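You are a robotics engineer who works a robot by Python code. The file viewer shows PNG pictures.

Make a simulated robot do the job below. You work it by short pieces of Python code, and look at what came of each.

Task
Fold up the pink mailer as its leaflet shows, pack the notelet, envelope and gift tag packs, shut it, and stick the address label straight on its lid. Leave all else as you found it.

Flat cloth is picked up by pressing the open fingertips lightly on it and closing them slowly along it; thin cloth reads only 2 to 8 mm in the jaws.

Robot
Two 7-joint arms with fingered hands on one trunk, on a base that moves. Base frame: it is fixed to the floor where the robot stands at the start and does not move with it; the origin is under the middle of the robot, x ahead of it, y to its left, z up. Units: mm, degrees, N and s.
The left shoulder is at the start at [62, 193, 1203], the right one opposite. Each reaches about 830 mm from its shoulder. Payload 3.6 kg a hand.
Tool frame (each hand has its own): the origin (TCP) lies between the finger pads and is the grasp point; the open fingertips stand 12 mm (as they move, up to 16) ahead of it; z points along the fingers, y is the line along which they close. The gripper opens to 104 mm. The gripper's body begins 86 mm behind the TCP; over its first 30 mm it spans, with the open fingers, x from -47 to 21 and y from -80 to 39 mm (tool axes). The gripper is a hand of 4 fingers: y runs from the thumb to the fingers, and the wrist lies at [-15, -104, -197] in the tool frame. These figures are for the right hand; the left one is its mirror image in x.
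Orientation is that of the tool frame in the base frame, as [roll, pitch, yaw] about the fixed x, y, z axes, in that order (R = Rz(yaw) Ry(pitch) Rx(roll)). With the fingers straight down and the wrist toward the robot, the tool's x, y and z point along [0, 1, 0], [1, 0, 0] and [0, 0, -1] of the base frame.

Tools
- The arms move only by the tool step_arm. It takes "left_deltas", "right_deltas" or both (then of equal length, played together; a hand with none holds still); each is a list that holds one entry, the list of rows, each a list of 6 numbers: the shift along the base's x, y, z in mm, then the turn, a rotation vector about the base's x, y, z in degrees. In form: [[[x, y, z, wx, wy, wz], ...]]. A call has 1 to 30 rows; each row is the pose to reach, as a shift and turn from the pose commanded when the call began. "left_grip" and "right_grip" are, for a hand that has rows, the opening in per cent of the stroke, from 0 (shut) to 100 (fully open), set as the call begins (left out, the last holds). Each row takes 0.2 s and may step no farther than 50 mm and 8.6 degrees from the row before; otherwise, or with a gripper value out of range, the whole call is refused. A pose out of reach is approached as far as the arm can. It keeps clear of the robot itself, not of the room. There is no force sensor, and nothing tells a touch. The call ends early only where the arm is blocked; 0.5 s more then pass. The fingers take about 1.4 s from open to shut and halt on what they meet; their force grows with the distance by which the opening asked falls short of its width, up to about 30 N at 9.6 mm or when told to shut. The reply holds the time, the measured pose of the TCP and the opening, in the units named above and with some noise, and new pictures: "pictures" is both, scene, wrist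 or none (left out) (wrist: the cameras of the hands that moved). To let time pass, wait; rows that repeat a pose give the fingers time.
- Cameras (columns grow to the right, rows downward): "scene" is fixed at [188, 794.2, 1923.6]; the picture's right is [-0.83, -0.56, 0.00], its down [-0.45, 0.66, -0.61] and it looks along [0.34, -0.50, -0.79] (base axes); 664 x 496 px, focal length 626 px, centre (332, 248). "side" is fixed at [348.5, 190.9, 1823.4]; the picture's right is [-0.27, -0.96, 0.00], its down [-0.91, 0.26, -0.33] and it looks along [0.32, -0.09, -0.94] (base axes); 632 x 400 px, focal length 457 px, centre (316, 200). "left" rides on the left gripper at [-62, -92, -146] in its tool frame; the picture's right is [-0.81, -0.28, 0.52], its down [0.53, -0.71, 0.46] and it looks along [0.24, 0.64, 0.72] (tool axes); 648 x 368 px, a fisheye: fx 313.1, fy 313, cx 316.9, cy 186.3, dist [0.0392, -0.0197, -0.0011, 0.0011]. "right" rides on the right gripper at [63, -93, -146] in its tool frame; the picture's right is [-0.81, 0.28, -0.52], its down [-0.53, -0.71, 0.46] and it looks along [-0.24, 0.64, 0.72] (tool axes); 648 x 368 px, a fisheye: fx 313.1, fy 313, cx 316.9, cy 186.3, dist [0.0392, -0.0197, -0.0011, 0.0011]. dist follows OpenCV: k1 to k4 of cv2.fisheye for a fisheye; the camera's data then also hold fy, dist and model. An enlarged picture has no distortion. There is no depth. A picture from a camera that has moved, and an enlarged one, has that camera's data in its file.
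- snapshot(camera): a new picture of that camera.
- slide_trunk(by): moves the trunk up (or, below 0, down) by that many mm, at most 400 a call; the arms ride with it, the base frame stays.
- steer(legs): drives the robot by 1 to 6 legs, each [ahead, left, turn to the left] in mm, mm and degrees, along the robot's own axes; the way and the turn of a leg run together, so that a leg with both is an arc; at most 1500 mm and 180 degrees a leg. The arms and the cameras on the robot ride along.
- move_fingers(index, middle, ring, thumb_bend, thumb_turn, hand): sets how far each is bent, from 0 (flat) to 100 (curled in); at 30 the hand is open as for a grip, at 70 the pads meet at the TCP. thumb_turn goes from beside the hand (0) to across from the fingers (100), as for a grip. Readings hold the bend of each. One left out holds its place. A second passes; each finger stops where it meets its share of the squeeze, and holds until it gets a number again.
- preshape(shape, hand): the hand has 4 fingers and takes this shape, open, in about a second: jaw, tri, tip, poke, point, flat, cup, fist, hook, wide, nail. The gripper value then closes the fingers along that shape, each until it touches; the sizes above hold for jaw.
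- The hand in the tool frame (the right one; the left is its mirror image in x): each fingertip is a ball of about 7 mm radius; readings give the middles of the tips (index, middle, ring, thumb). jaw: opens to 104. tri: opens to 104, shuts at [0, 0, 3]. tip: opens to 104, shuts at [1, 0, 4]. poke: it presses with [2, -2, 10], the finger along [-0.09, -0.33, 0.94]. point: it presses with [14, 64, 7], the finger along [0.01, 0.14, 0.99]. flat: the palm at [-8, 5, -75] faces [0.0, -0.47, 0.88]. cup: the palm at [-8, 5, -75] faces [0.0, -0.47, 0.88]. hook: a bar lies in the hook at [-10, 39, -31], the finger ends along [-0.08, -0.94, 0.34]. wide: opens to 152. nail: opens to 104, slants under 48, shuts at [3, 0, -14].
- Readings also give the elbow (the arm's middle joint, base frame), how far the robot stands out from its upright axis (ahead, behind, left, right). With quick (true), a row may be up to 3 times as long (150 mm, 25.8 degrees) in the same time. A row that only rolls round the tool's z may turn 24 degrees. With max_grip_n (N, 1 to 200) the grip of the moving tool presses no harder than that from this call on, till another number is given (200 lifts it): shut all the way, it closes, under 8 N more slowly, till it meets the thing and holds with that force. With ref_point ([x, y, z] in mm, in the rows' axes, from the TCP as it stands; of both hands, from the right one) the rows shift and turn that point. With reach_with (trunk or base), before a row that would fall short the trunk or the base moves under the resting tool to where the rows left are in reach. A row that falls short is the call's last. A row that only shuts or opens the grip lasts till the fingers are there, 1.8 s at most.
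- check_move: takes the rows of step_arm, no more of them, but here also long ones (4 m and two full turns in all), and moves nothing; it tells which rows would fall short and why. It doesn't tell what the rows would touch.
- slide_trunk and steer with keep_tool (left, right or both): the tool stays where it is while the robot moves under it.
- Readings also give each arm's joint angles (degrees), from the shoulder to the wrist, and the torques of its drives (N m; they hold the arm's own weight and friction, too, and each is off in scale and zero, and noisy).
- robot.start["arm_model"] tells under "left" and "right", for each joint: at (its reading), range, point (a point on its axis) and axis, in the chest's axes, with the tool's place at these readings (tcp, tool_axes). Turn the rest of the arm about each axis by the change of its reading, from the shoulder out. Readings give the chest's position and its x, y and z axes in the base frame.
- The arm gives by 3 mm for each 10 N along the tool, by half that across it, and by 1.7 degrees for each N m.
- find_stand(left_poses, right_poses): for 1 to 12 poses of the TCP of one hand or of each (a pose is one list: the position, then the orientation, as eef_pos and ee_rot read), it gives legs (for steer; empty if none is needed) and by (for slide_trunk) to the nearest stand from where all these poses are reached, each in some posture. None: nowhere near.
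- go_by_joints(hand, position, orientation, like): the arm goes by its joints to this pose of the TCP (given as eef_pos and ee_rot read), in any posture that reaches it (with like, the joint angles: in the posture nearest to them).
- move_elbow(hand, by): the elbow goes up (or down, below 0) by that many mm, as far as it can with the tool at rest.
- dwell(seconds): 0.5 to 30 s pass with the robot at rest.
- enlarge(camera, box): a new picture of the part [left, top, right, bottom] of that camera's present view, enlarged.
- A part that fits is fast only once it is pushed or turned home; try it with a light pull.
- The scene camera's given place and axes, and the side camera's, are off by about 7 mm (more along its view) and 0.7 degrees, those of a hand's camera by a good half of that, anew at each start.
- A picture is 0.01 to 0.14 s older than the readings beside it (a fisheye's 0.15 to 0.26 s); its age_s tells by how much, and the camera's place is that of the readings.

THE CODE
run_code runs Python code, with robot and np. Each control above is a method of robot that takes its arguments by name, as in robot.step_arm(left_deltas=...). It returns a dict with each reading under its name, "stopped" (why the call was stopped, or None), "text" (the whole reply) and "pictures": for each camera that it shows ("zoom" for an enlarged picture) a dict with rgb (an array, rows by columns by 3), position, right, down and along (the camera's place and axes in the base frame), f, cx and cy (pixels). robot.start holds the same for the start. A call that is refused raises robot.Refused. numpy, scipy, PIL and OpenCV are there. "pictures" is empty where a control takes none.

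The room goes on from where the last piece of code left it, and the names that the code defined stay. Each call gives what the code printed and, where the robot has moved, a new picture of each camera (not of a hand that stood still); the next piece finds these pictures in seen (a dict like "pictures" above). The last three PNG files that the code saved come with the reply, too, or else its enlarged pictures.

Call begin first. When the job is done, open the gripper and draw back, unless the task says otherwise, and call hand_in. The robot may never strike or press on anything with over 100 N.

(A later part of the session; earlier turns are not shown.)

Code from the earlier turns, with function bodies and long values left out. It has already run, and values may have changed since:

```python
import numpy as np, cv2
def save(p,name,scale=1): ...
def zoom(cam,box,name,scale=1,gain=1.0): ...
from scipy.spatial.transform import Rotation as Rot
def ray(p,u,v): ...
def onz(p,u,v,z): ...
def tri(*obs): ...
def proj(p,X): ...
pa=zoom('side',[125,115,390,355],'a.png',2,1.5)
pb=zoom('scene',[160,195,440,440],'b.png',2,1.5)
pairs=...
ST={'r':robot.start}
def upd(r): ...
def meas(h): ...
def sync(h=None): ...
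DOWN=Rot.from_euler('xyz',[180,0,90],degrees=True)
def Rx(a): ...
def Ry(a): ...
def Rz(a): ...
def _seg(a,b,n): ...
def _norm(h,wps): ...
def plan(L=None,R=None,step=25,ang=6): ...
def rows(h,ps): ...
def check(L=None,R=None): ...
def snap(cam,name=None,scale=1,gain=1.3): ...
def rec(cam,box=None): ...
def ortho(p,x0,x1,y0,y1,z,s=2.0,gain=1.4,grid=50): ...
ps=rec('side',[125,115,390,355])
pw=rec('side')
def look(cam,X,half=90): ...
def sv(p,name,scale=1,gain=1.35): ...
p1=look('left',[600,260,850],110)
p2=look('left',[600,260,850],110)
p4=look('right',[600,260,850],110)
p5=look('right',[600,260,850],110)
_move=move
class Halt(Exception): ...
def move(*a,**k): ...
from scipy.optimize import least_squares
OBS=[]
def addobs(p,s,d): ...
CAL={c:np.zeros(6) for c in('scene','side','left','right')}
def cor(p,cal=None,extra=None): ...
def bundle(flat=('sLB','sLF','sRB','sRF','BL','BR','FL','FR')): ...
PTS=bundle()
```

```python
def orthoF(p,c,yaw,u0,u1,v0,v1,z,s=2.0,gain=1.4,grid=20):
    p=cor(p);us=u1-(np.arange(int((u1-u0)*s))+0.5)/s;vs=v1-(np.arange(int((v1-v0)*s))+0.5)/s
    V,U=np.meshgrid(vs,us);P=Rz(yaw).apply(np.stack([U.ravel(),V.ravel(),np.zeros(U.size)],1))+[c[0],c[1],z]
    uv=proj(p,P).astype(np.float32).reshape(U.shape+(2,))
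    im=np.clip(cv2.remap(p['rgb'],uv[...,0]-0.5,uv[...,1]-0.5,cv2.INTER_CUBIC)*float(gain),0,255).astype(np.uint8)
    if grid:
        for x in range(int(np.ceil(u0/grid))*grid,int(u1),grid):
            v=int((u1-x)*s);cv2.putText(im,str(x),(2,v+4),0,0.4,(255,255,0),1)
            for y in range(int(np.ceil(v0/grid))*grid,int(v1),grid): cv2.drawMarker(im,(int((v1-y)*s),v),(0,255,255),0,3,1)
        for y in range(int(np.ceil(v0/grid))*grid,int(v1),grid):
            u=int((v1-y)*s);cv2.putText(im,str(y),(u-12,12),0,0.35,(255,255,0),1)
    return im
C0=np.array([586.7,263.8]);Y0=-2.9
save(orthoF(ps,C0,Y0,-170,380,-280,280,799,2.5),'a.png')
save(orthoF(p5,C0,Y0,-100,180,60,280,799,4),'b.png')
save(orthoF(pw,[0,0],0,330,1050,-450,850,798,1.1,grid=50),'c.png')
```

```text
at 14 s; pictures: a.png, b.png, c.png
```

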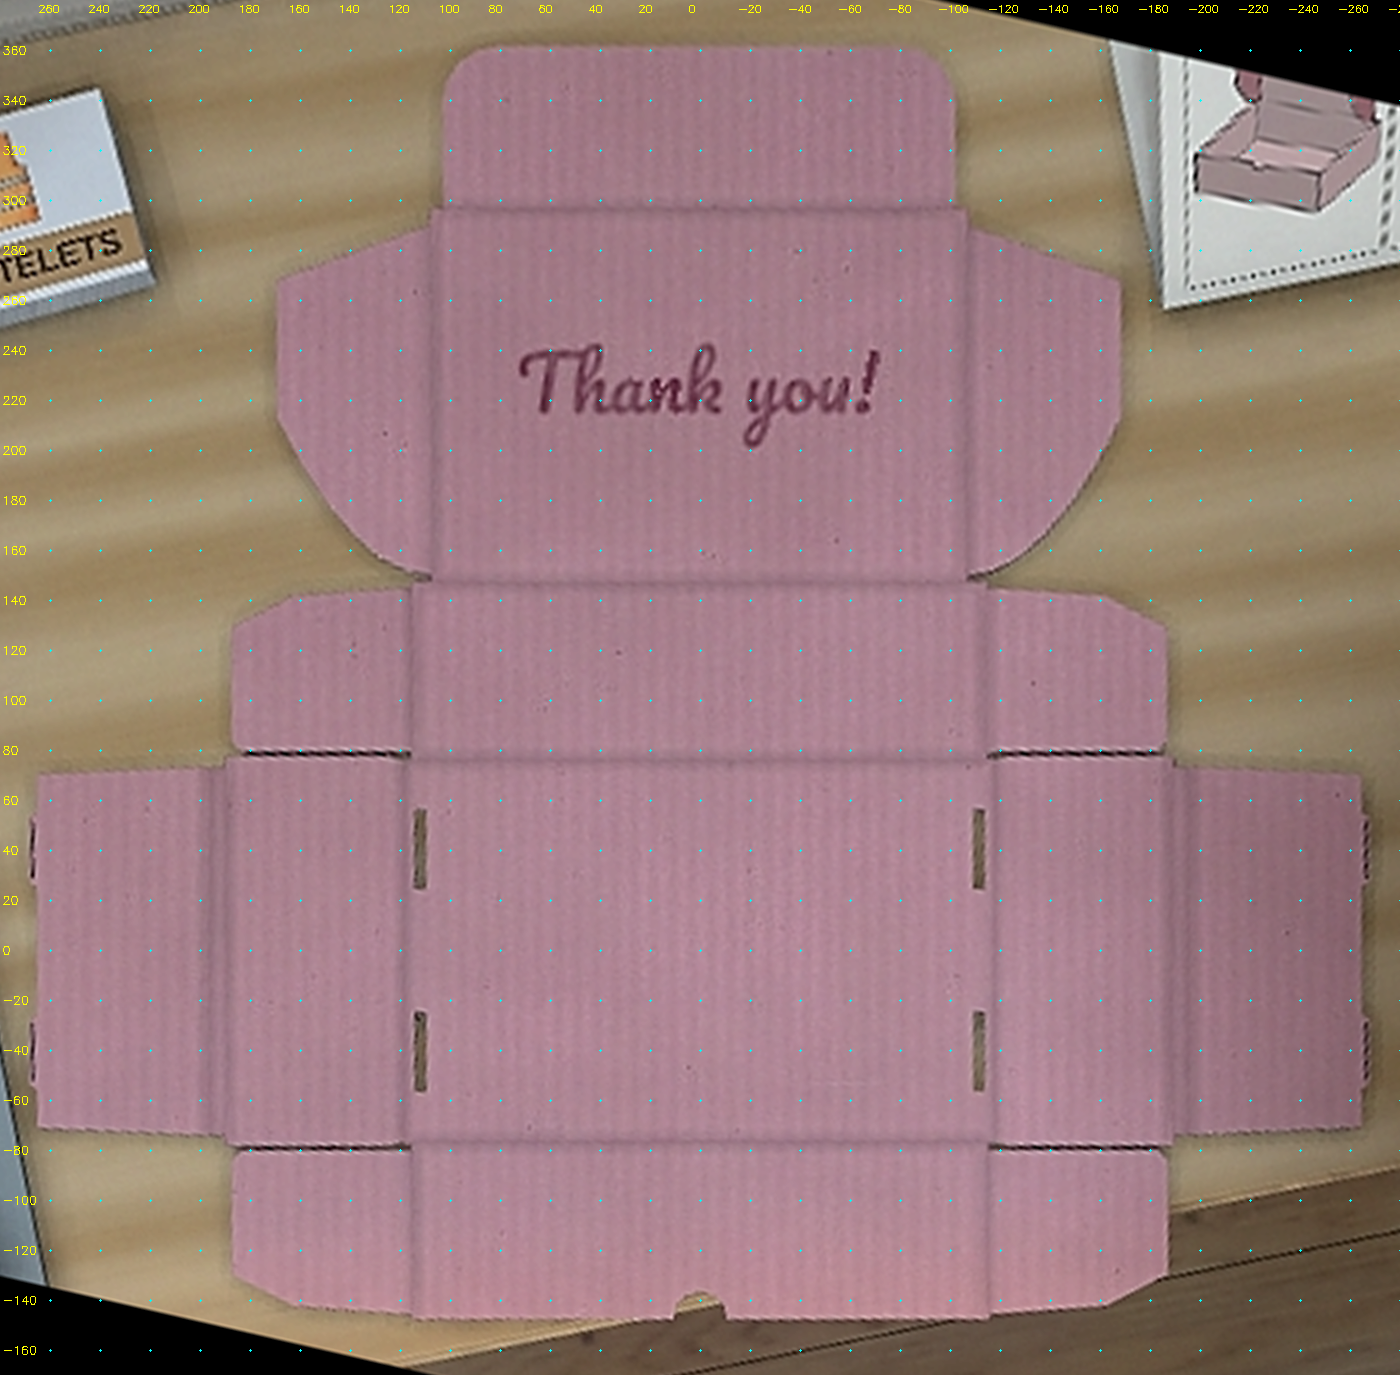

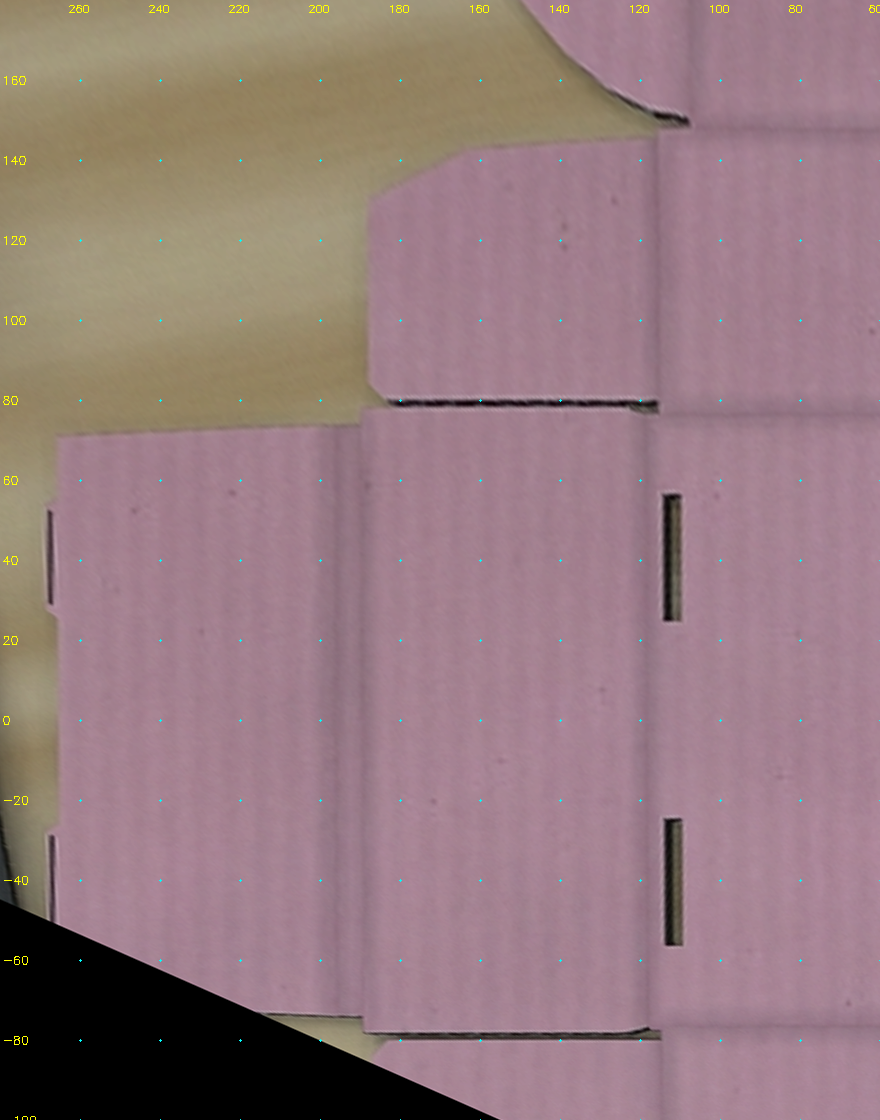

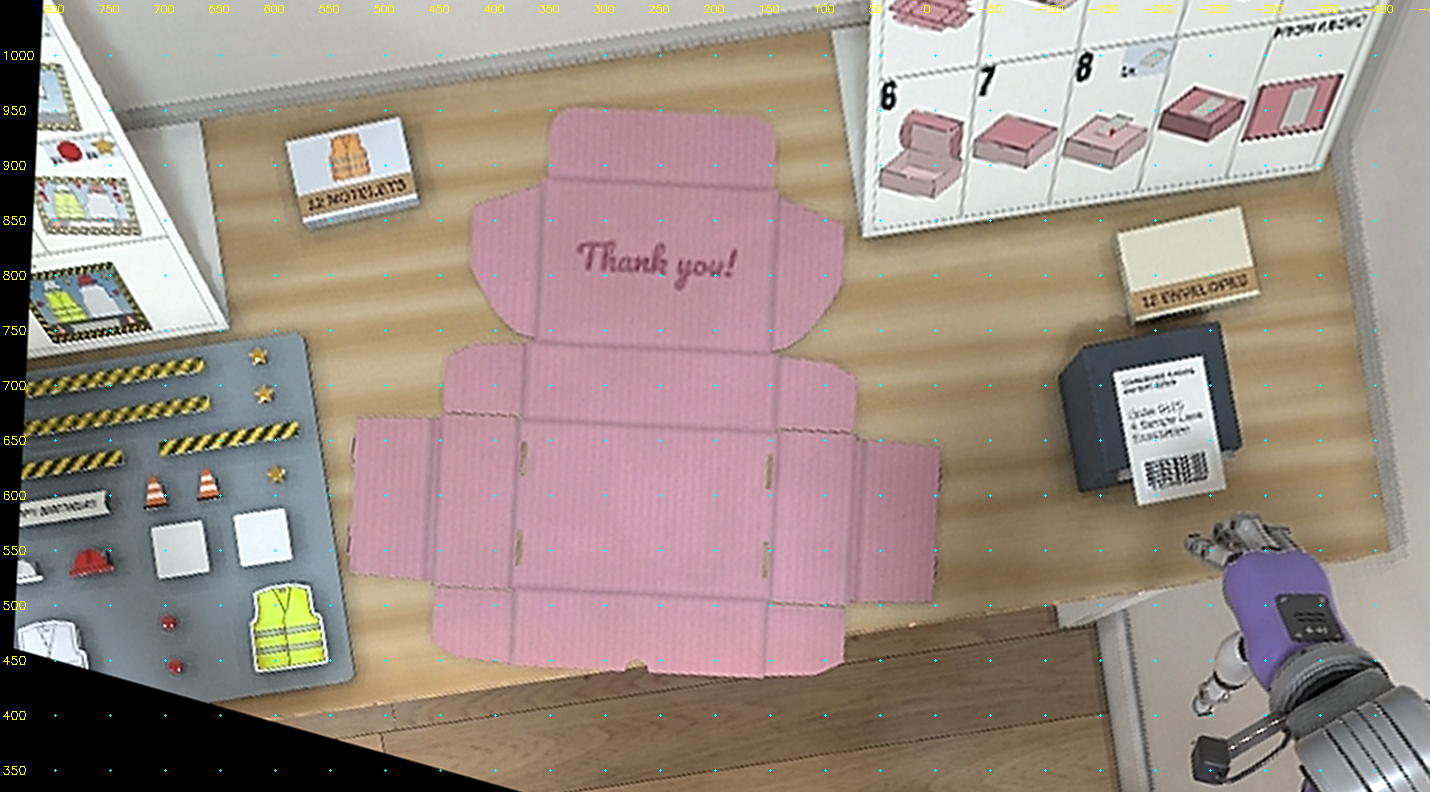

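```python
move(L=[([470,430,1060],DOWN)],R=[([500,0,1060],DOWN)],step=30)
r=upd(robot.steer(legs=[[-20,185,8.2]]));sync();print(r['text'])
```

```text
left [ 468.2  431.3 1058.7] err [-1.8  1.3 -1.3] rot err [ 0.4  0.1 -0.4] w 103.9
right [ 498.9   -1.3 1059.9] err [-1.1 -1.3 -0.1] rot err [-0.   0.1  0.1] w 103.6
time_s: 17.8
left_eef_pos: [366.1, 680.4, 1058.5]
left_ee_rot: [-179.8, -0.2, 98.6]
left_width: 103.9
left_shape: jaw
left_bend: [30.0, 30.0, 30.0, 30.0, 97.0]
left_fingertips: [[-6.7, 58.5, 3.2], [10.9, 59.0, 4.2], [28.0, 60.8, -0.4], [0.7, -59.4, 1.4]]
left_joint angles: [59.1, 92.1, -25.9, 108.7, 81.9, -62.4, 20.2]
left_joint torques: [5.66, 12.31, 6.3, -0.41, -0.33, 0.99, 0.01]
left_elbow: [-23.9, 695.6, 1218.4]
right_eef_pos: [460.4, 257.2, 1059.5]
right_ee_rot: [180.0, 0.1, 98.5]
right_width: 103.6
right_shape: jaw
right_bend: [30.0, 30.0, 30.0, 30.0, 97.0]
right_fingertips: [[5.8, 57.4, 2.5], [-11.1, 58.7, 3.9], [-27.0, 58.3, -0.3], [0.6, -58.7, 1.9]]
right_joint angles: [94.8, 17.6, -57.4, 112.9, 40.0, -112.6, 68.1]
right_joint torques: [14.76, -0.53, 7.36, 1.98, -0.46, 0.2, 0.08]
right_elbow: [356.7, -23.2, 1116.2]
trunk travel left (down, up): [-435.0, 101.0]
robot x, y, heading: [-37.3, 186.9, 8.7]
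stands out: [576.0, 260.0, 567.0, 331.0]
chest position: [9.9, 190.9, 1212.7]
chest axes: [[0.8969, 0.1333, -0.4217], [-0.1471, 0.9891, -0.0002], [0.4171, 0.0623, 0.9067]]
at 18 s; pictures: scene, right, left, side
```

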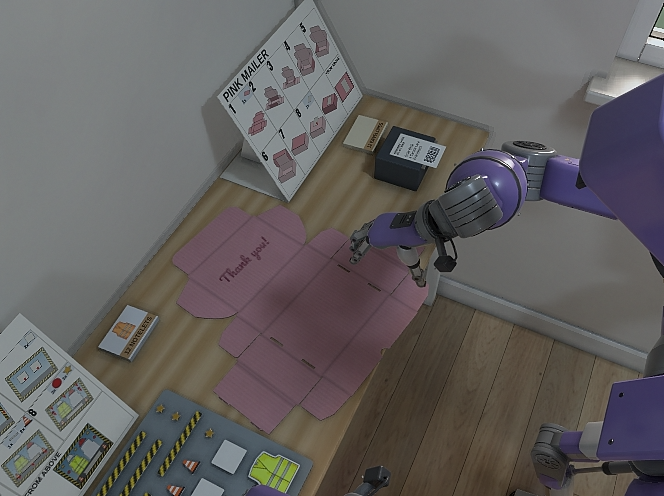

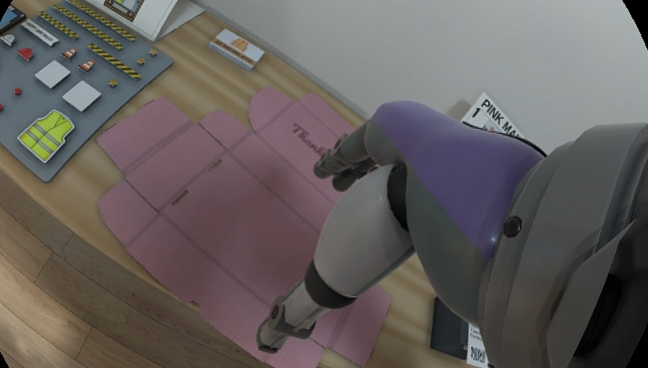

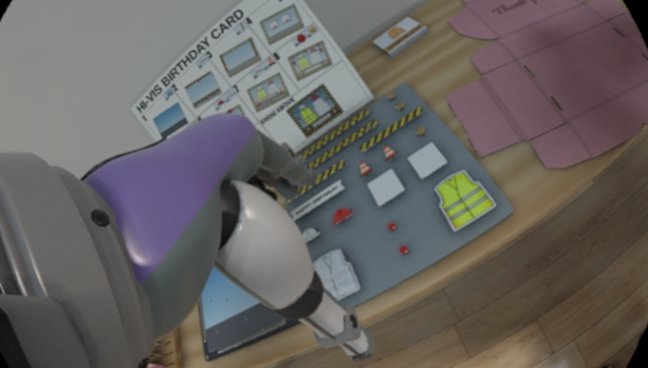

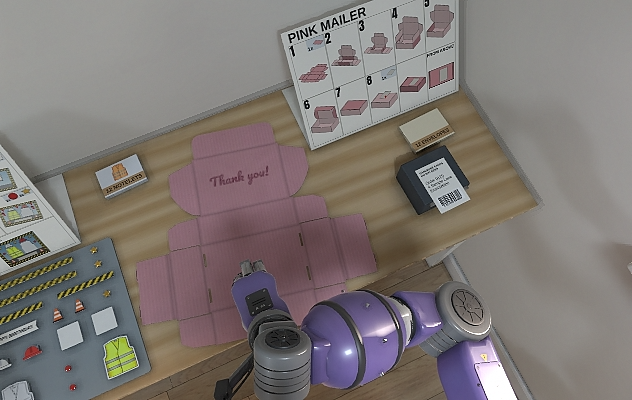

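```python
p=look('right',[600,260,799],110)
save(orthoF(p,C0,Y0,-170,250,-200,280,799,2),'a.png')
def frame(x=None,y=None,z=None):
    n=lambda a:np.array(a,float)/np.linalg.norm(a)
    if x is None: z=n(z);y=np.array(y,float);y=n(y-z*(y@z));x=np.cross(y,z)
    elif y is None: z=n(z);x=np.array(x,float);x=n(x-z*(x@z));y=np.cross(z,x)
    else: y=n(y);x=np.array(x,float);x=n(x-y*(x@y));z=np.cross(x,y)
    return Rot.from_matrix(np.stack([x,y,z],1))
Rs=frame(x=[0,0,1],z=[0.3,1,0])
print(Rs.as_matrix())
check(R=[([520,250,1150],Rs)])
```

```text
[[ 0.   1.   0.3]
 [ 0.  -0.3  1. ]
 [ 1.   0.  -0. ]]
every row is in reach
right fingertips at the last pose, as now bent (base frame): [[576.0, 236.0, 1157.0], [577.0, 237.0, 1140.0], [576.0, 233.0, 1123.0], [464.0, 269.0, 1151.0]]
at 18 s; pictures: scene, side, a.png
```

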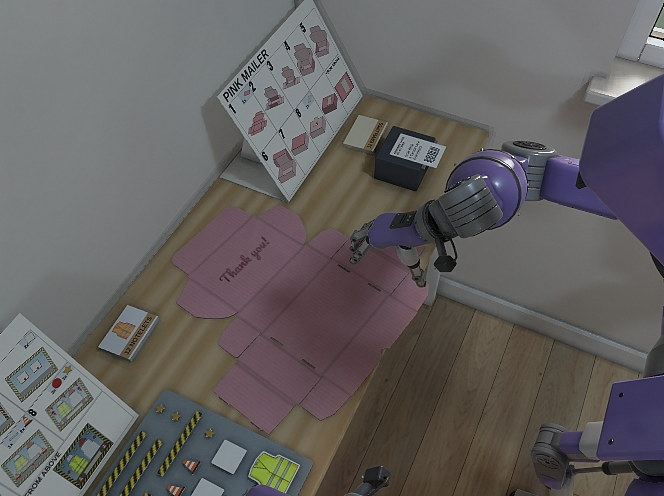

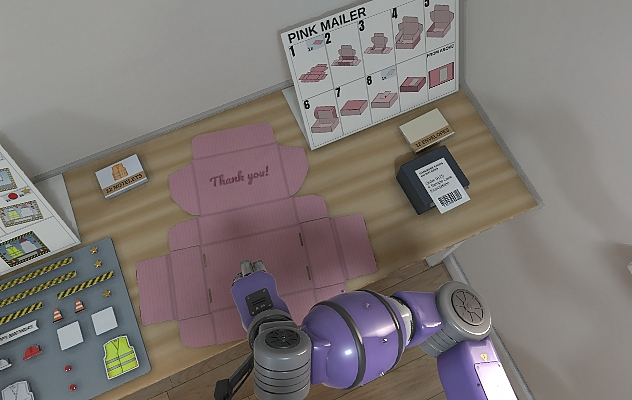

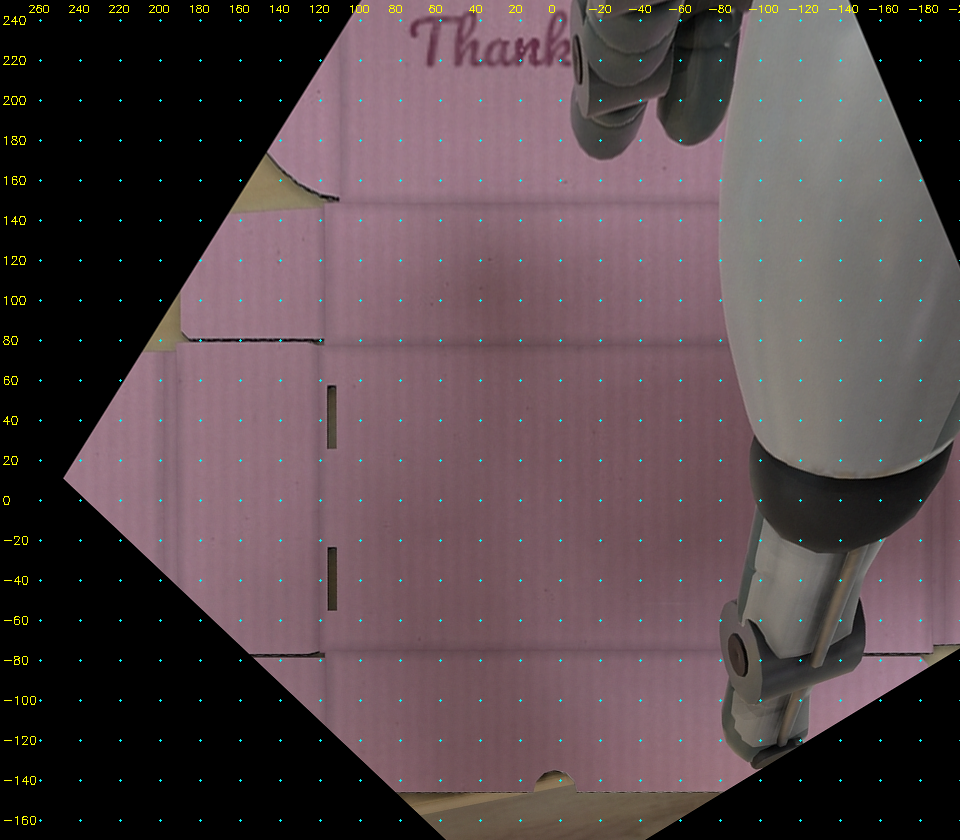

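```python
move(R=[([520,250,1150],Rs)],step=30,ang=8)
def toolview(cam,h,plane='yz',x=6,s=2.5,lim=(-130,130,-160,30),gain=1.6,half=None):
    p0,Rm=meas(h)
    pc=robot.snapshot(camera=cam)['pictures'][cam];pc['cam']=cam
    y0,y1,z0,z1=lim
    c=proj(cor(pc),Rm.apply([[x,y,z] for y in(y0,y1) for z in(z0,z1)])+p0);H,W=pc['rgb'].shape[:2]
    box=[max(0,c[:,0].min()),max(0,c[:,1].min()),min(W,c[:,0].max()),min(H,c[:,1].max())]
    p=robot.enlarge(camera=cam,box=[int(b) for b in box])['pictures']['zoom'];p['cam']=cam;p=cor(p)
    Y,Z=np.meshgrid(y0+(np.arange(int((y1-y0)*s))+.5)/s,z0+(np.arange(int((z1-z0)*s))+.5)/s)
    P=Rm.apply(np.stack([np.full(Y.size,x),Y.ravel(),Z.ravel()],1))+p0
    uv=proj(p,P).astype(np.float32).reshape(Y.shape+(2,))
    im=np.clip(cv2.remap(p['rgb'],uv[...,0]-.5,uv[...,1]-.5,cv2.INTER_CUBIC)*gain,0,255).astype(np.uint8)
    for y in range(int(np.ceil(y0/20))*20,y1,20):
        cv2.putText(im,str(y),(int((y-y0)*s)-10,12),0,0.35,(255,255,0),1)
        for z in range(int(np.ceil(z0/20))*20,z1,20): cv2.drawMarker(im,(int((y-y0)*s),int((z-z0)*s)),(0,255,255),0,3,1)
    for z in range(int(np.ceil(z0/20))*20,z1,20): cv2.putText(im,str(z),(2,int((z-z0)*s)+4),0,0.35,(255,255,0),1)
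    for t in ST['r'][h+'_fingertips']: cv2.circle(im,(int((t[1]-y0)*s),int((t[2]-z0)*s)),int(7*s),(255,0,0),1)
    return im
ims=[toolview('side','right',lim=(-160,130,-260,30),s=3)]
save(ims[0],'a.png')
def shape(s,h):
    r=upd(robot.preshape(shape=s,hand=h));print(s,r[h+'_bend'],r[h+'_fingertips'],r[h+'_width']);return r
ims=[]
for s_ in ['nail','point','flat','poke']:
    shape(s_,'right');ims.append(toolview('side','right'))
save(np.vstack([np.hstack(ims[:2]),np.hstack(ims[2:])]),'b.png')
```

```text
right [ 519.7  251.6 1151. ] err [-0.3  1.6  1. ] rot err [ 0.3  0.  -0. ] w 103.6
nail [31.0, 90.0, 93.0, 30.0, 97.0] [[0.3, 58.4, 1.4], [-9.5, -3.2, -42.1], [-25.2, -6.6, -52.7], [0.6, -58.7, 1.9]] 97.6
point [27.0, 98.0, 96.0, 100.0, 61.0] [[12.8, 61.7, 1.3], [-10.2, -7.0, -54.9], [-24.9, -11.1, -55.7], [18.1, 32.8, -26.7]] 0.1
flat [1.0, 6.0, 8.0, 33.0, 9.0] [[11.7, 94.4, -22.2], [-11.2, 97.9, -12.5], [-32.0, 89.1, -14.8], [42.7, 55.7, -46.1]] 0.1
poke [70.0, 91.0, 93.0, 100.0, 94.0] [[1.9, 4.2, 4.0], [-8.9, -3.1, -45.6], [-25.0, -6.2, -51.5], [11.4, 1.9, -38.2]] 0.1
at 26 s; pictures: scene, right, side, a.png, b.png
```

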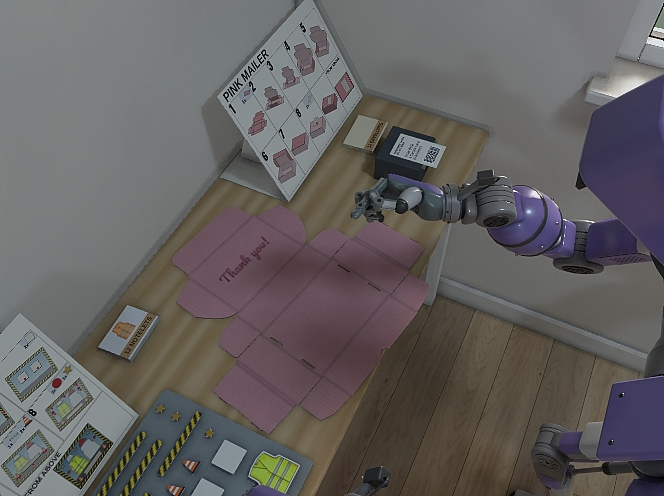

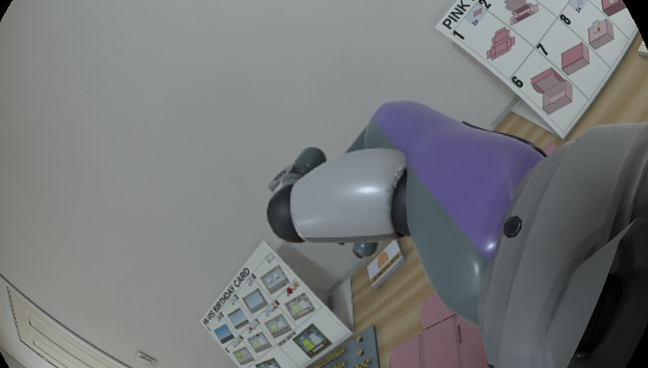

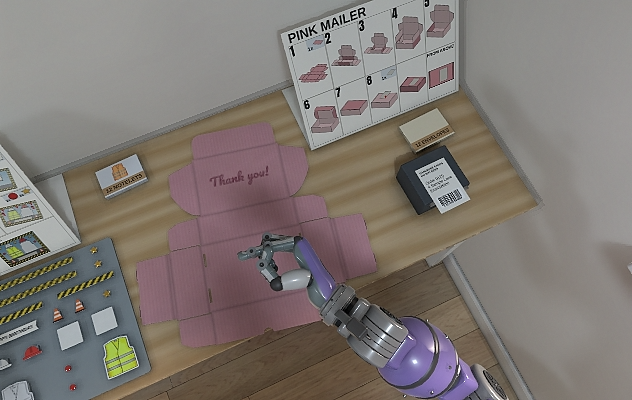

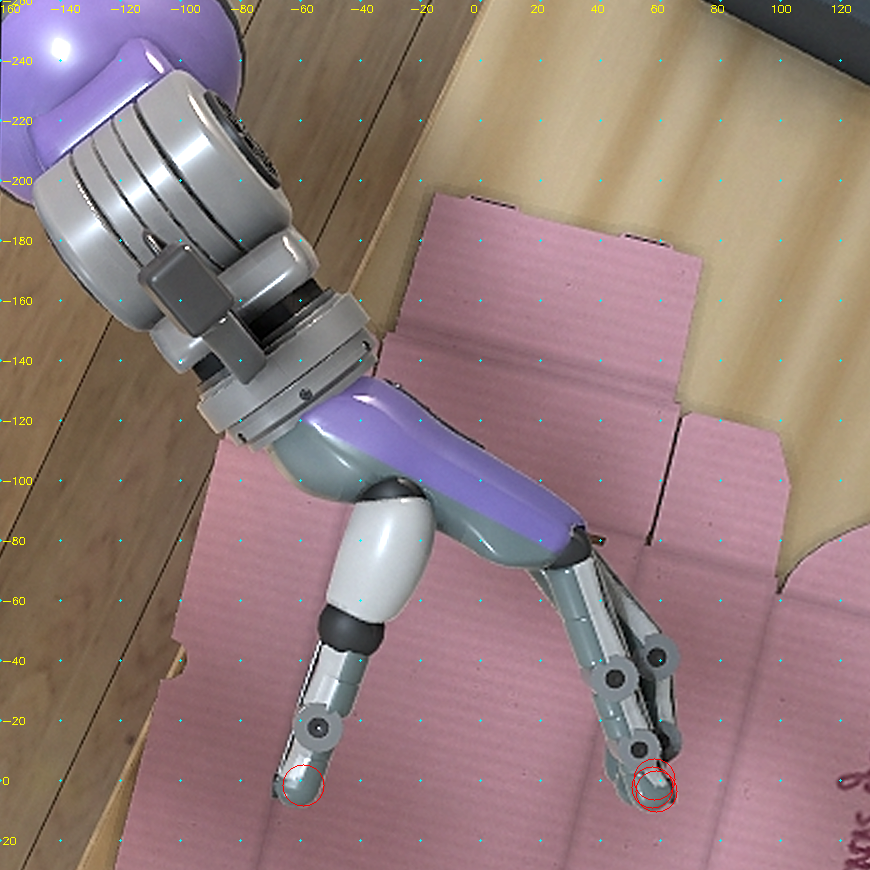

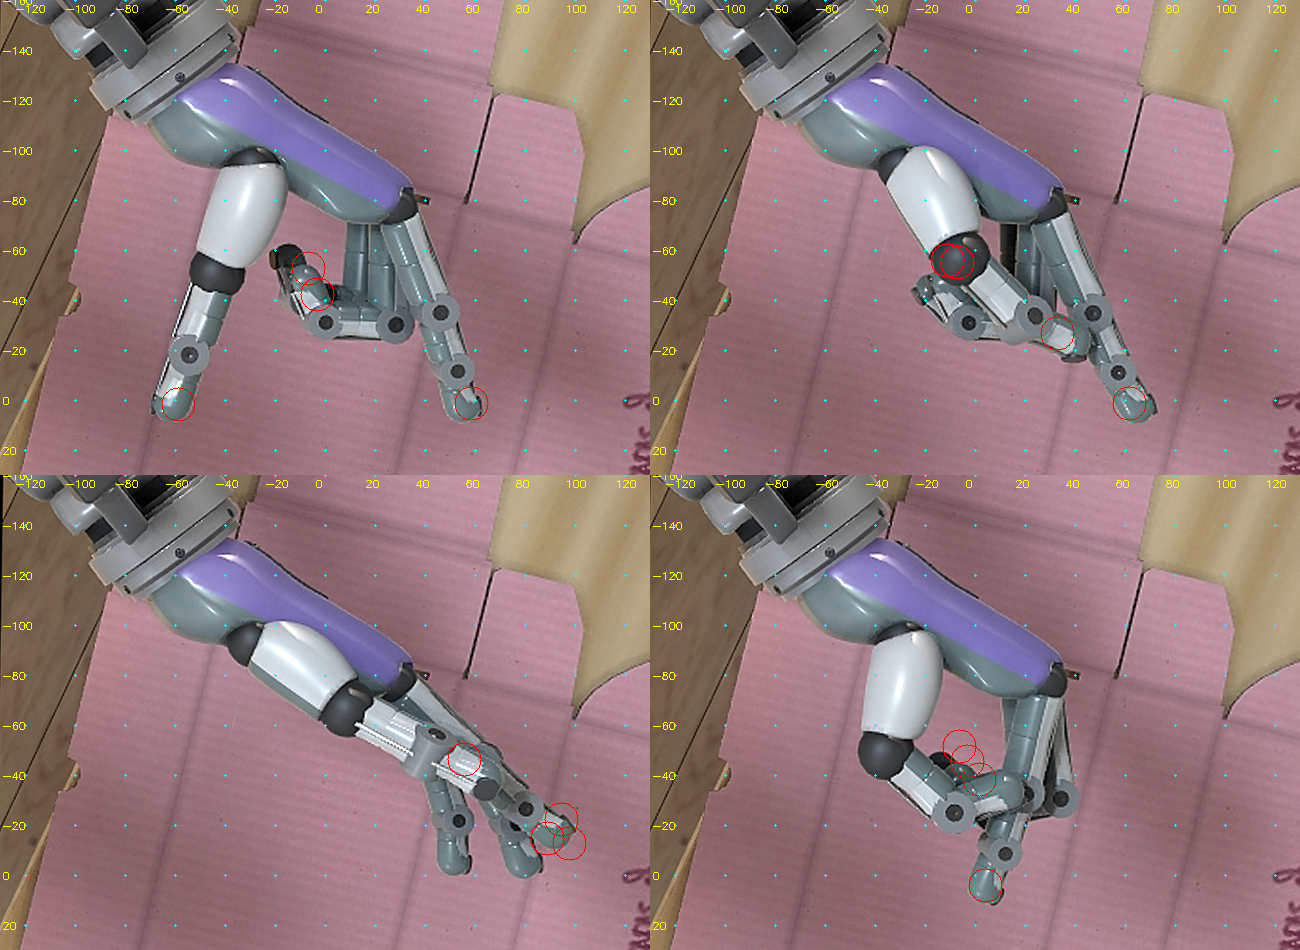

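```python
def fing(h,quiet=False,**k):
    r=upd(robot.move_fingers(hand=h,**k))
    if not quiet: print(k,r[h+'_bend'],r[h+'_fingertips'],r['stopped'] or '')
    return r
def wait(s=0.5): return upd(robot.dwell(seconds=s))
def grip(h,g,n=None,reps=2):
    kw={} if n is None else {'max_grip_n':n}
    r=upd(robot.step_arm(**{h+'_deltas':[[[0]*6]*reps],h+'_grip':g},**kw));print(h,'w',r[h+'_width'],r[h+'_bend'],r[h+'_fingertips'],r['stopped'] or '');return r
shape('flat','right');wait(1)
ims=[toolview('side','right')]
for b in (0,10,20,30,40,50,60,70,80,90,100):
    fing('right',index=b,middle=b,ring=b,thumb_bend=0,thumb_turn=0)
    if b in (20,50,80): ims.append(toolview('side','right'))
save(np.vstack([np.hstack(ims[:2]),np.hstack(ims[2:])]),'a.png')
shape('nail','right');wait(0.5)
ims=[]
for g in (45,25):
    grip('right',g);wait(0.5);ims.append(toolview('side','right',lim=(-60,60,-60,25),s=6))
save(np.hstack(ims),'b.png')
```

```text
flat [3.0, 5.0, 6.0, 35.0, 28.0] [[10.5, 92.7, -22.8], [-9.5, 99.4, -11.2], [-31.8, 92.2, -18.2], [42.0, 53.8, -45.3]] 96.1
{'index': 0, 'middle': 0, 'ring': 0, 'thumb_bend': 0, 'thumb_turn': 0} [0.0, 0.0, 0.0, 33.0, 4.0] [[12.3, 96.2, -25.4], [-10.6, 106.1, -18.7], [-32.5, 97.2, -24.1], [103.8, -7.8, -70.2]] 
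{'index': 10, 'middle': 10, 'ring': 10, 'thumb_bend': 0, 'thumb_turn': 0} [9.0, 10.0, 10.0, 2.0, 0.0] [[9.6, 84.6, -12.6], [-11.5, 92.3, -7.7], [-31.1, 87.0, -14.4], [106.7, -45.5, -89.1]] 
{'index': 20, 'middle': 20, 'ring': 20, 'thumb_bend': 0, 'thumb_turn': 0} [20.0, 20.0, 20.0, 2.0, 0.0] [[7.9, 72.3, -3.9], [-10.3, 76.0, 1.5], [-28.4, 73.7, -5.4], [106.7, -45.5, -89.1]] 
{'index': 30, 'middle': 30, 'ring': 30, 'thumb_bend': 0, 'thumb_turn': 0} [31.0, 30.0, 30.0, 2.0, 0.0] [[6.4, 58.4, 3.2], [-11.0, 59.0, 4.3], [-26.7, 60.7, -0.5], [106.7, -45.5, -89.1]] 
{'index': 40, 'middle': 40, 'ring': 40, 'thumb_bend': 0, 'thumb_turn': 0} [38.0, 40.0, 40.0, 2.0, 0.0] [[6.2, 47.8, 3.9], [-10.7, 45.5, 4.5], [-28.6, 47.1, -0.9], [106.7, -45.5, -89.1]] 
{'index': 50, 'middle': 50, 'ring': 50, 'thumb_bend': 0, 'thumb_turn': 0} [50.0, 50.0, 50.0, 2.0, 0.0] [[5.9, 33.6, 4.2], [-11.4, 33.2, 4.1], [-28.0, 33.5, 0.7], [106.7, -45.5, -89.1]] 
{'index': 60, 'middle': 60, 'ring': 60, 'thumb_bend': 0, 'thumb_turn': 0} [59.0, 60.0, 60.0, 2.0, 0.0] [[5.6, 21.1, 4.2], [-10.7, 19.5, 4.2], [-28.2, 21.5, -0.4], [106.7, -45.5, -89.1]] 
{'index': 70, 'middle': 70, 'ring': 70, 'thumb_bend': 0, 'thumb_turn': 0} [69.0, 70.0, 70.0, 2.0, 0.0] [[6.2, 6.7, 4.0], [-10.8, 6.4, 4.5], [-28.2, 6.8, -0.1], [106.7, -45.5, -89.1]] 
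{'index': 80, 'middle': 80, 'ring': 80, 'thumb_bend': 0, 'thumb_turn': 0} [77.0, 79.0, 80.0, 2.0, 0.0] [[5.1, -7.7, -8.5], [-10.0, -9.2, -15.6], [-24.2, -11.4, -18.2], [106.7, -45.5, -89.1]] 
{'index': 90, 'middle': 90, 'ring': 90, 'thumb_bend': 0, 'thumb_turn': 0} [86.0, 90.0, 90.0, 1.0, 0.0] [[4.5, -16.9, -27.9], [-9.9, -14.4, -38.6], [-24.0, -17.5, -42.5], [106.7, -45.5, -89.1]] 
{'index': 100, 'middle': 100, 'ring': 100, 'thumb_bend': 0, 'thumb_turn': 0} [95.0, 100.0, 100.0, 1.0, 0.0] [[3.8, -12.9, -48.5], [-10.6, -7.0, -56.5], [-25.0, -10.3, -62.2], [106.7, -45.5, -89.1]] 
nail [32.0, 94.0, 96.0, 33.0, 93.0] [[0.8, 54.8, 3.6], [-8.4, -5.1, -48.0], [-24.9, -7.3, -55.7], [7.3, -60.4, 1.0]] 100.0
right w 46.4 [62.0, 93.0, 95.0, 39.0, 100.0] [[1.7, 29.2, -14.3], [-8.8, -3.9, -47.4], [-24.9, -7.3, -55.7], [1.0, -30.7, -14.1]] 
right w 26.3 [71.0, 93.0, 95.0, 50.0, 100.0] [[1.2, 20.0, -13.6], [-8.8, -3.9, -47.4], [-25.1, -6.3, -55.0], [1.7, -20.5, -15.5]]
at 46 s; pictures: scene, right, side, a.png, b.png
```

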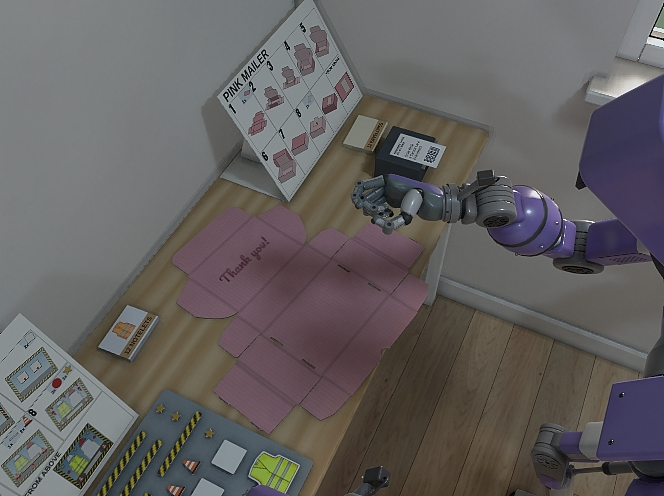

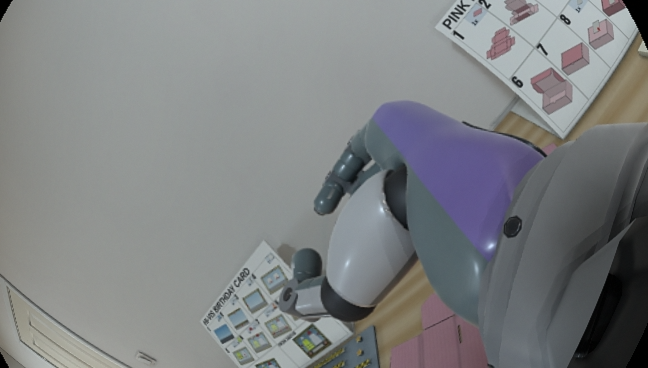

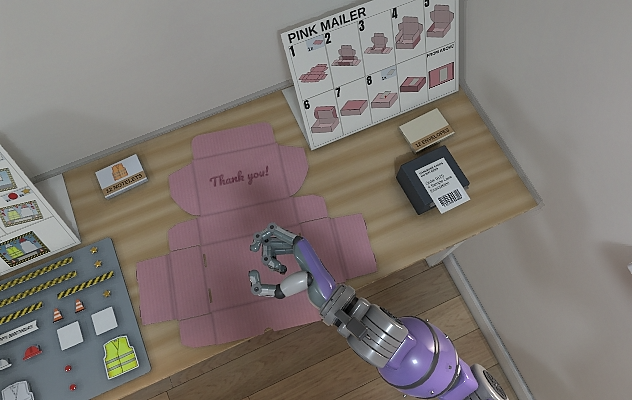

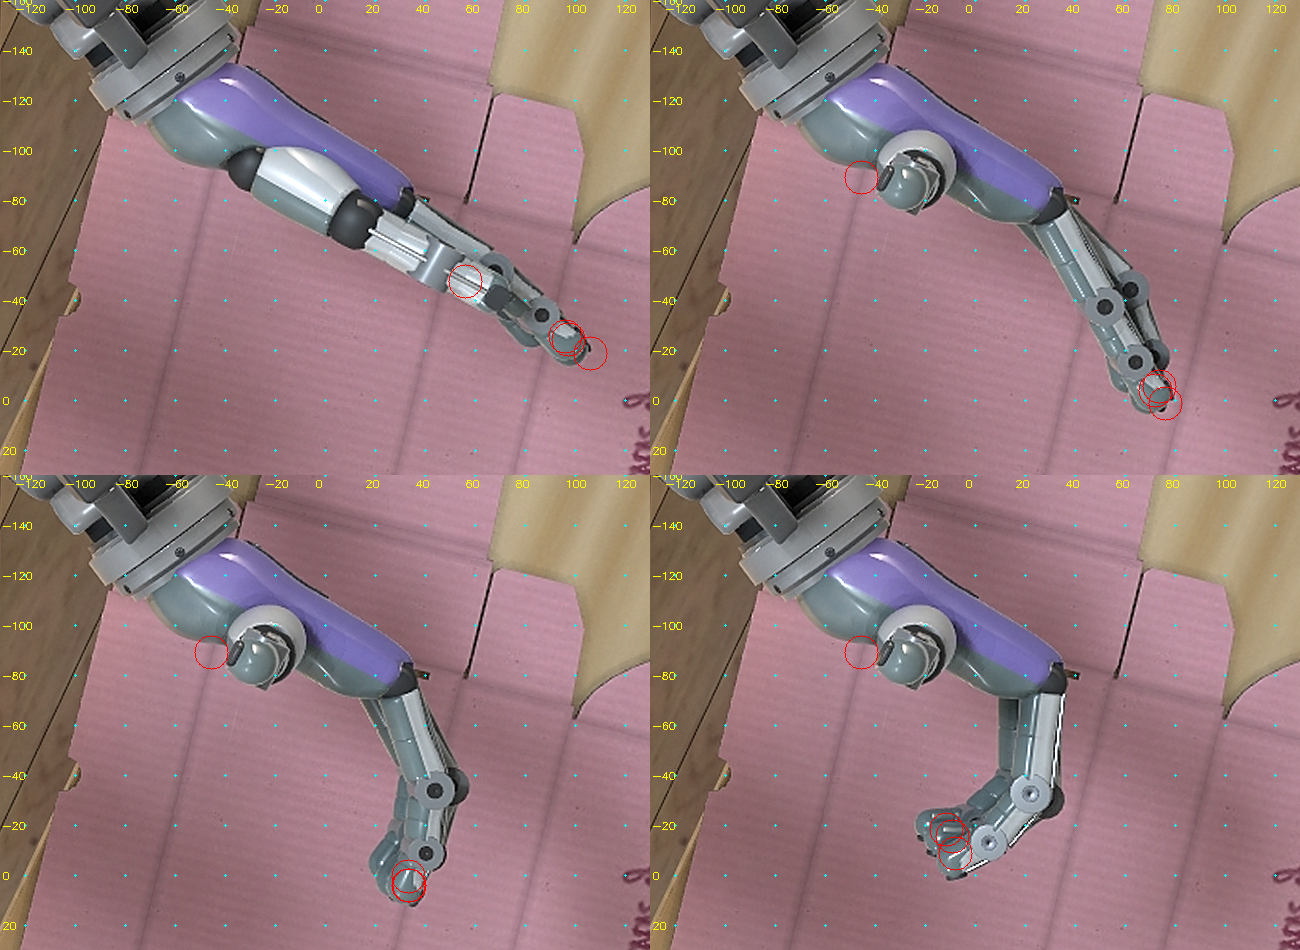

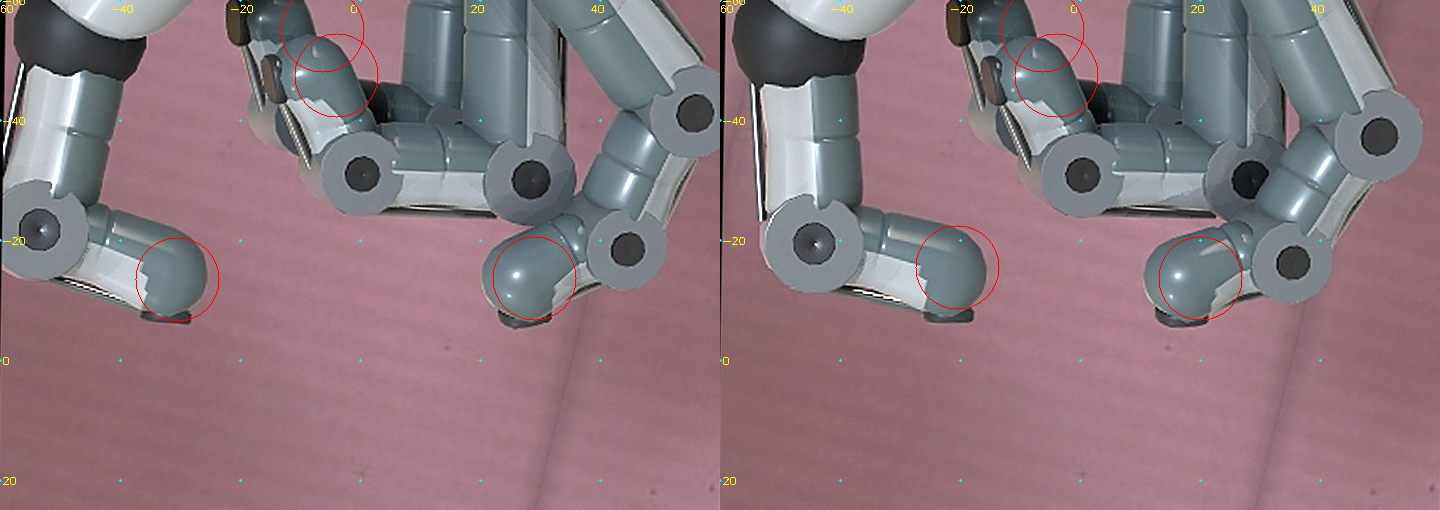

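```python
ZT=797.3
def mir(P,su=1,sv=1): return [(u*su,v*sv) for u,v in P]
ear=[(80,115),(80,183),(84,187.5),(130,187.5),(142,163),(145,115)]
PAN={'floor':(None,None,None,[(76,118),(76,-118),(-76,-118),(-76,118)]),
 'F':('floor',(-76,0),(-1,0),[(-76,115),(-147.5,115),(-147.5,10),(-137,0),(-147.5,-10),(-147.5,-115),(-76,-115)]),
 'B':('floor',(76,0),(1,0),[(76,115),(147.5,115),(147.5,-115),(76,-115)]),
 'lid':('B',(147.5,0),(1,0),[(147.5,107),(296.5,107),(296.5,-107),(147.5,-107)]),
 'tuck':('lid',(296.5,0),(1,0),[(296.5,102.5),(342,102.5),(356,97),(362,83),(362,-83),(356,-97),(342,-102.5),(296.5,-102.5)])}
for s_,n in((1,'L'),(-1,'R')):
    PAN['eF'+n]=('F',(0,115*s_),(0,s_),mir(ear,-1,s_))
    PAN['eB'+n]=('B',(0,115*s_),(0,s_),mir(ear,1,s_))
    PAN['fl'+n]=('lid',(0,107*s_),(0,s_),mir([(149.5,107),(152,118),(158,128),(168,139),(190,156),(213,169),(267.5,169),(290,107)],1,s_))
    PAN['S'+n]=('floor',(0,118*s_),(0,s_),mir([(78,118),(78,189.5),(-78,189.5),(-78,118)],1,s_))
    PAN['br'+n]=('S'+n,(0,189.5*s_),(0,s_),mir([(74,189.5),(74,196),(-74,196),(-74,189.5)],1,s_))
    PAN['in'+n]=('br'+n,(0,196*s_),(0,s_),mir([(74,196),(71,265.5),(54,265.5),(53,268.5),(28,268.5),(27,265.5),(-27,265.5),(-28,268.5),(-53,268.5),(-54,265.5),(-71,265.5),(-74,196)],1,s_))
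BX={k:0.0 for k in PAN if k!='floor'};BX.update(x=586.7,y=263.8,yaw=-2.9,z=798.2,pitch=0.,roll=0.)
def T(name,B=None):
    B=B or BX
    par,pt,out,_=PAN[name]
    if par is None: return (Rz(B['yaw'])*Ry(B['pitch'])*Rx(B['roll'])).as_matrix(),np.array([B['x'],B['y'],B['z']])
    Rp,tp=T(par,B);ax=np.cross([out[0],out[1],0],[0,0,1.]);Rl=Rot.from_rotvec(ax*np.radians(B[name])).as_matrix();o=np.array([pt[0],pt[1],0.])
    return Rp@Rl,tp+Rp@(o-Rl@o)
def BP(name,u,v,w=0,B=None,**ov):
    B=dict(B or BX,**ov);Rm,t=T(name,B);return Rm@np.array([u,v,w],float)+t
def W(u,v,w=0): return BP('floor',u,v,w)
def toB(X):
    Rm,t=T('floor');return (np.array(X)-t)@Rm
def overlay(p,s=2,gain=1.4,B=None,draw=True):
    q=cor(p);im=cv2.resize(np.clip(p['rgb']*float(gain),0,255).astype(np.uint8),None,fx=s,fy=s,interpolation=cv2.INTER_CUBIC)
    if not draw: return im
    polys=[(k,v[3]) for k,v in PAN.items()]+[('floor',mir([(25,109.5),(56.5,109.5),(56.5,114.5),(25,114.5)],a,b)) for a in(1,-1) for b in(1,-1)]
    for k,P in polys:
        Rm,t=T(k,B);P=np.array([(u,v,0) for u,v in P+[P[0]]],float)@Rm.T+t
        D=np.concatenate([np.linspace(a,b,max(2,int(np.linalg.norm(b-a)/4))) for a,b in zip(P[:-1],P[1:])])
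        D=D[(D-q['position'])@q['along']>10]
        if len(D):
            for u,v in proj(q,D)*s:
                if 0<=u<im.shape[1] and 0<=v<im.shape[0]: cv2.circle(im,(int(u),int(v)),1,(0,255,0),-1)
    return im
def view(cam,X=None,rad=200):
    X=W(0,0,30) if X is None else np.array(X,float)
    p=robot.snapshot(camera=cam)['pictures'][cam];p['cam']=cam;q=cor(p)
    u,v=proj(q,X)[0];H,Wd=p['rgb'].shape[:2];hh=min(rad*p['f']/np.linalg.norm(X-q['position']),H/2-1)
    hw=hh if cam in('left','right') else min(hh*Wd/H,Wd/2-1)
    u=min(max(u,hw),Wd-hw);v=min(max(v,hh),H-hh)
    z=dict(robot.enlarge(camera=cam,box=[int(u-hw),int(v-hh),int(u+hw),int(v+hh)])['pictures']['zoom']);z['cam']=cam;return z
V={}
def show(*cams,X=None,rad=200,draw=True,s=2):
    for c,n in zip(cams,'abc'):
        V[c]=view(c,X,rad);save(overlay(V[c],s if c in('side','scene') else 1.5,draw=draw),n+'.png')
def redraw(*cams,draw=True):
    for c,n in zip(cams,'abc'): save(overlay(V[c],2 if c in('side','scene') else 1.5,draw=draw),n+'.png')
def fit(obs,free,prior=0.01):
    # obs: (cam,panel,u,v,px,py) in the saved picture's pixels
    x0=np.array([BX[k] for k in free])
    def f(x):
        B=dict(BX,**dict(zip(free,x)));r=[]
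        for c,pn,u,v,px,py in obs:
            s=2 if c in('side','scene') else 1.5
            r+=list(proj(cor(V[c]),BP(pn,u,v,0,B))[0]*s-[px,py])
        return np.r_[r,(x-x0)*prior]
    s=least_squares(f,x0);BX.update(dict(zip(free,map(float,s.x))));print({k:round(BX[k],1) for k in free},'res',s.fun[:2*len(obs)].round(0))
def tips(h):
    p,Rm=meas(h);return Rm.apply(ST['r'][h+'_fingertips'])+p
def BR_(): return Rz(BX['yaw'])
shape('jaw','right')
move(R=[([450,0,1050],Rz(10)*DOWN)],step=30,ang=8)
HL=BR_()*Rz(-75)*DOWN
check(L=[(W(35,35,150),HL),(W(35,35,10),HL)])
```

```text
jaw [32.0, 35.0, 38.0, 33.0, 97.0] [[5.9, 55.7, 4.0], [-10.4, 52.1, 4.6], [-27.9, 49.5, 1.7], [1.1, -58.2, 2.1]] 95.9
right [ 450.7   -0.7 1050.2] err [ 0.7 -0.7  0.2] rot err [ 0.  -0.1 -0.1] w 98.3
left hand would fall short: row 1, 2 (row 1: the arm is stretched; short by 21.0 mm and 4.0 degrees; the last pose is in reach with the trunk moved by -150.0 mm; with reach_with the robot looks for a place from which the rows are in reach)
left fingertips at the last pose, as now bent (base frame): [[630.0, 239.0, 806.0], [647.0, 242.0, 805.0], [664.0, 244.0, 809.0], [611.0, 355.0, 806.0]]
at 50 s; pictures: scene, right, side
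```

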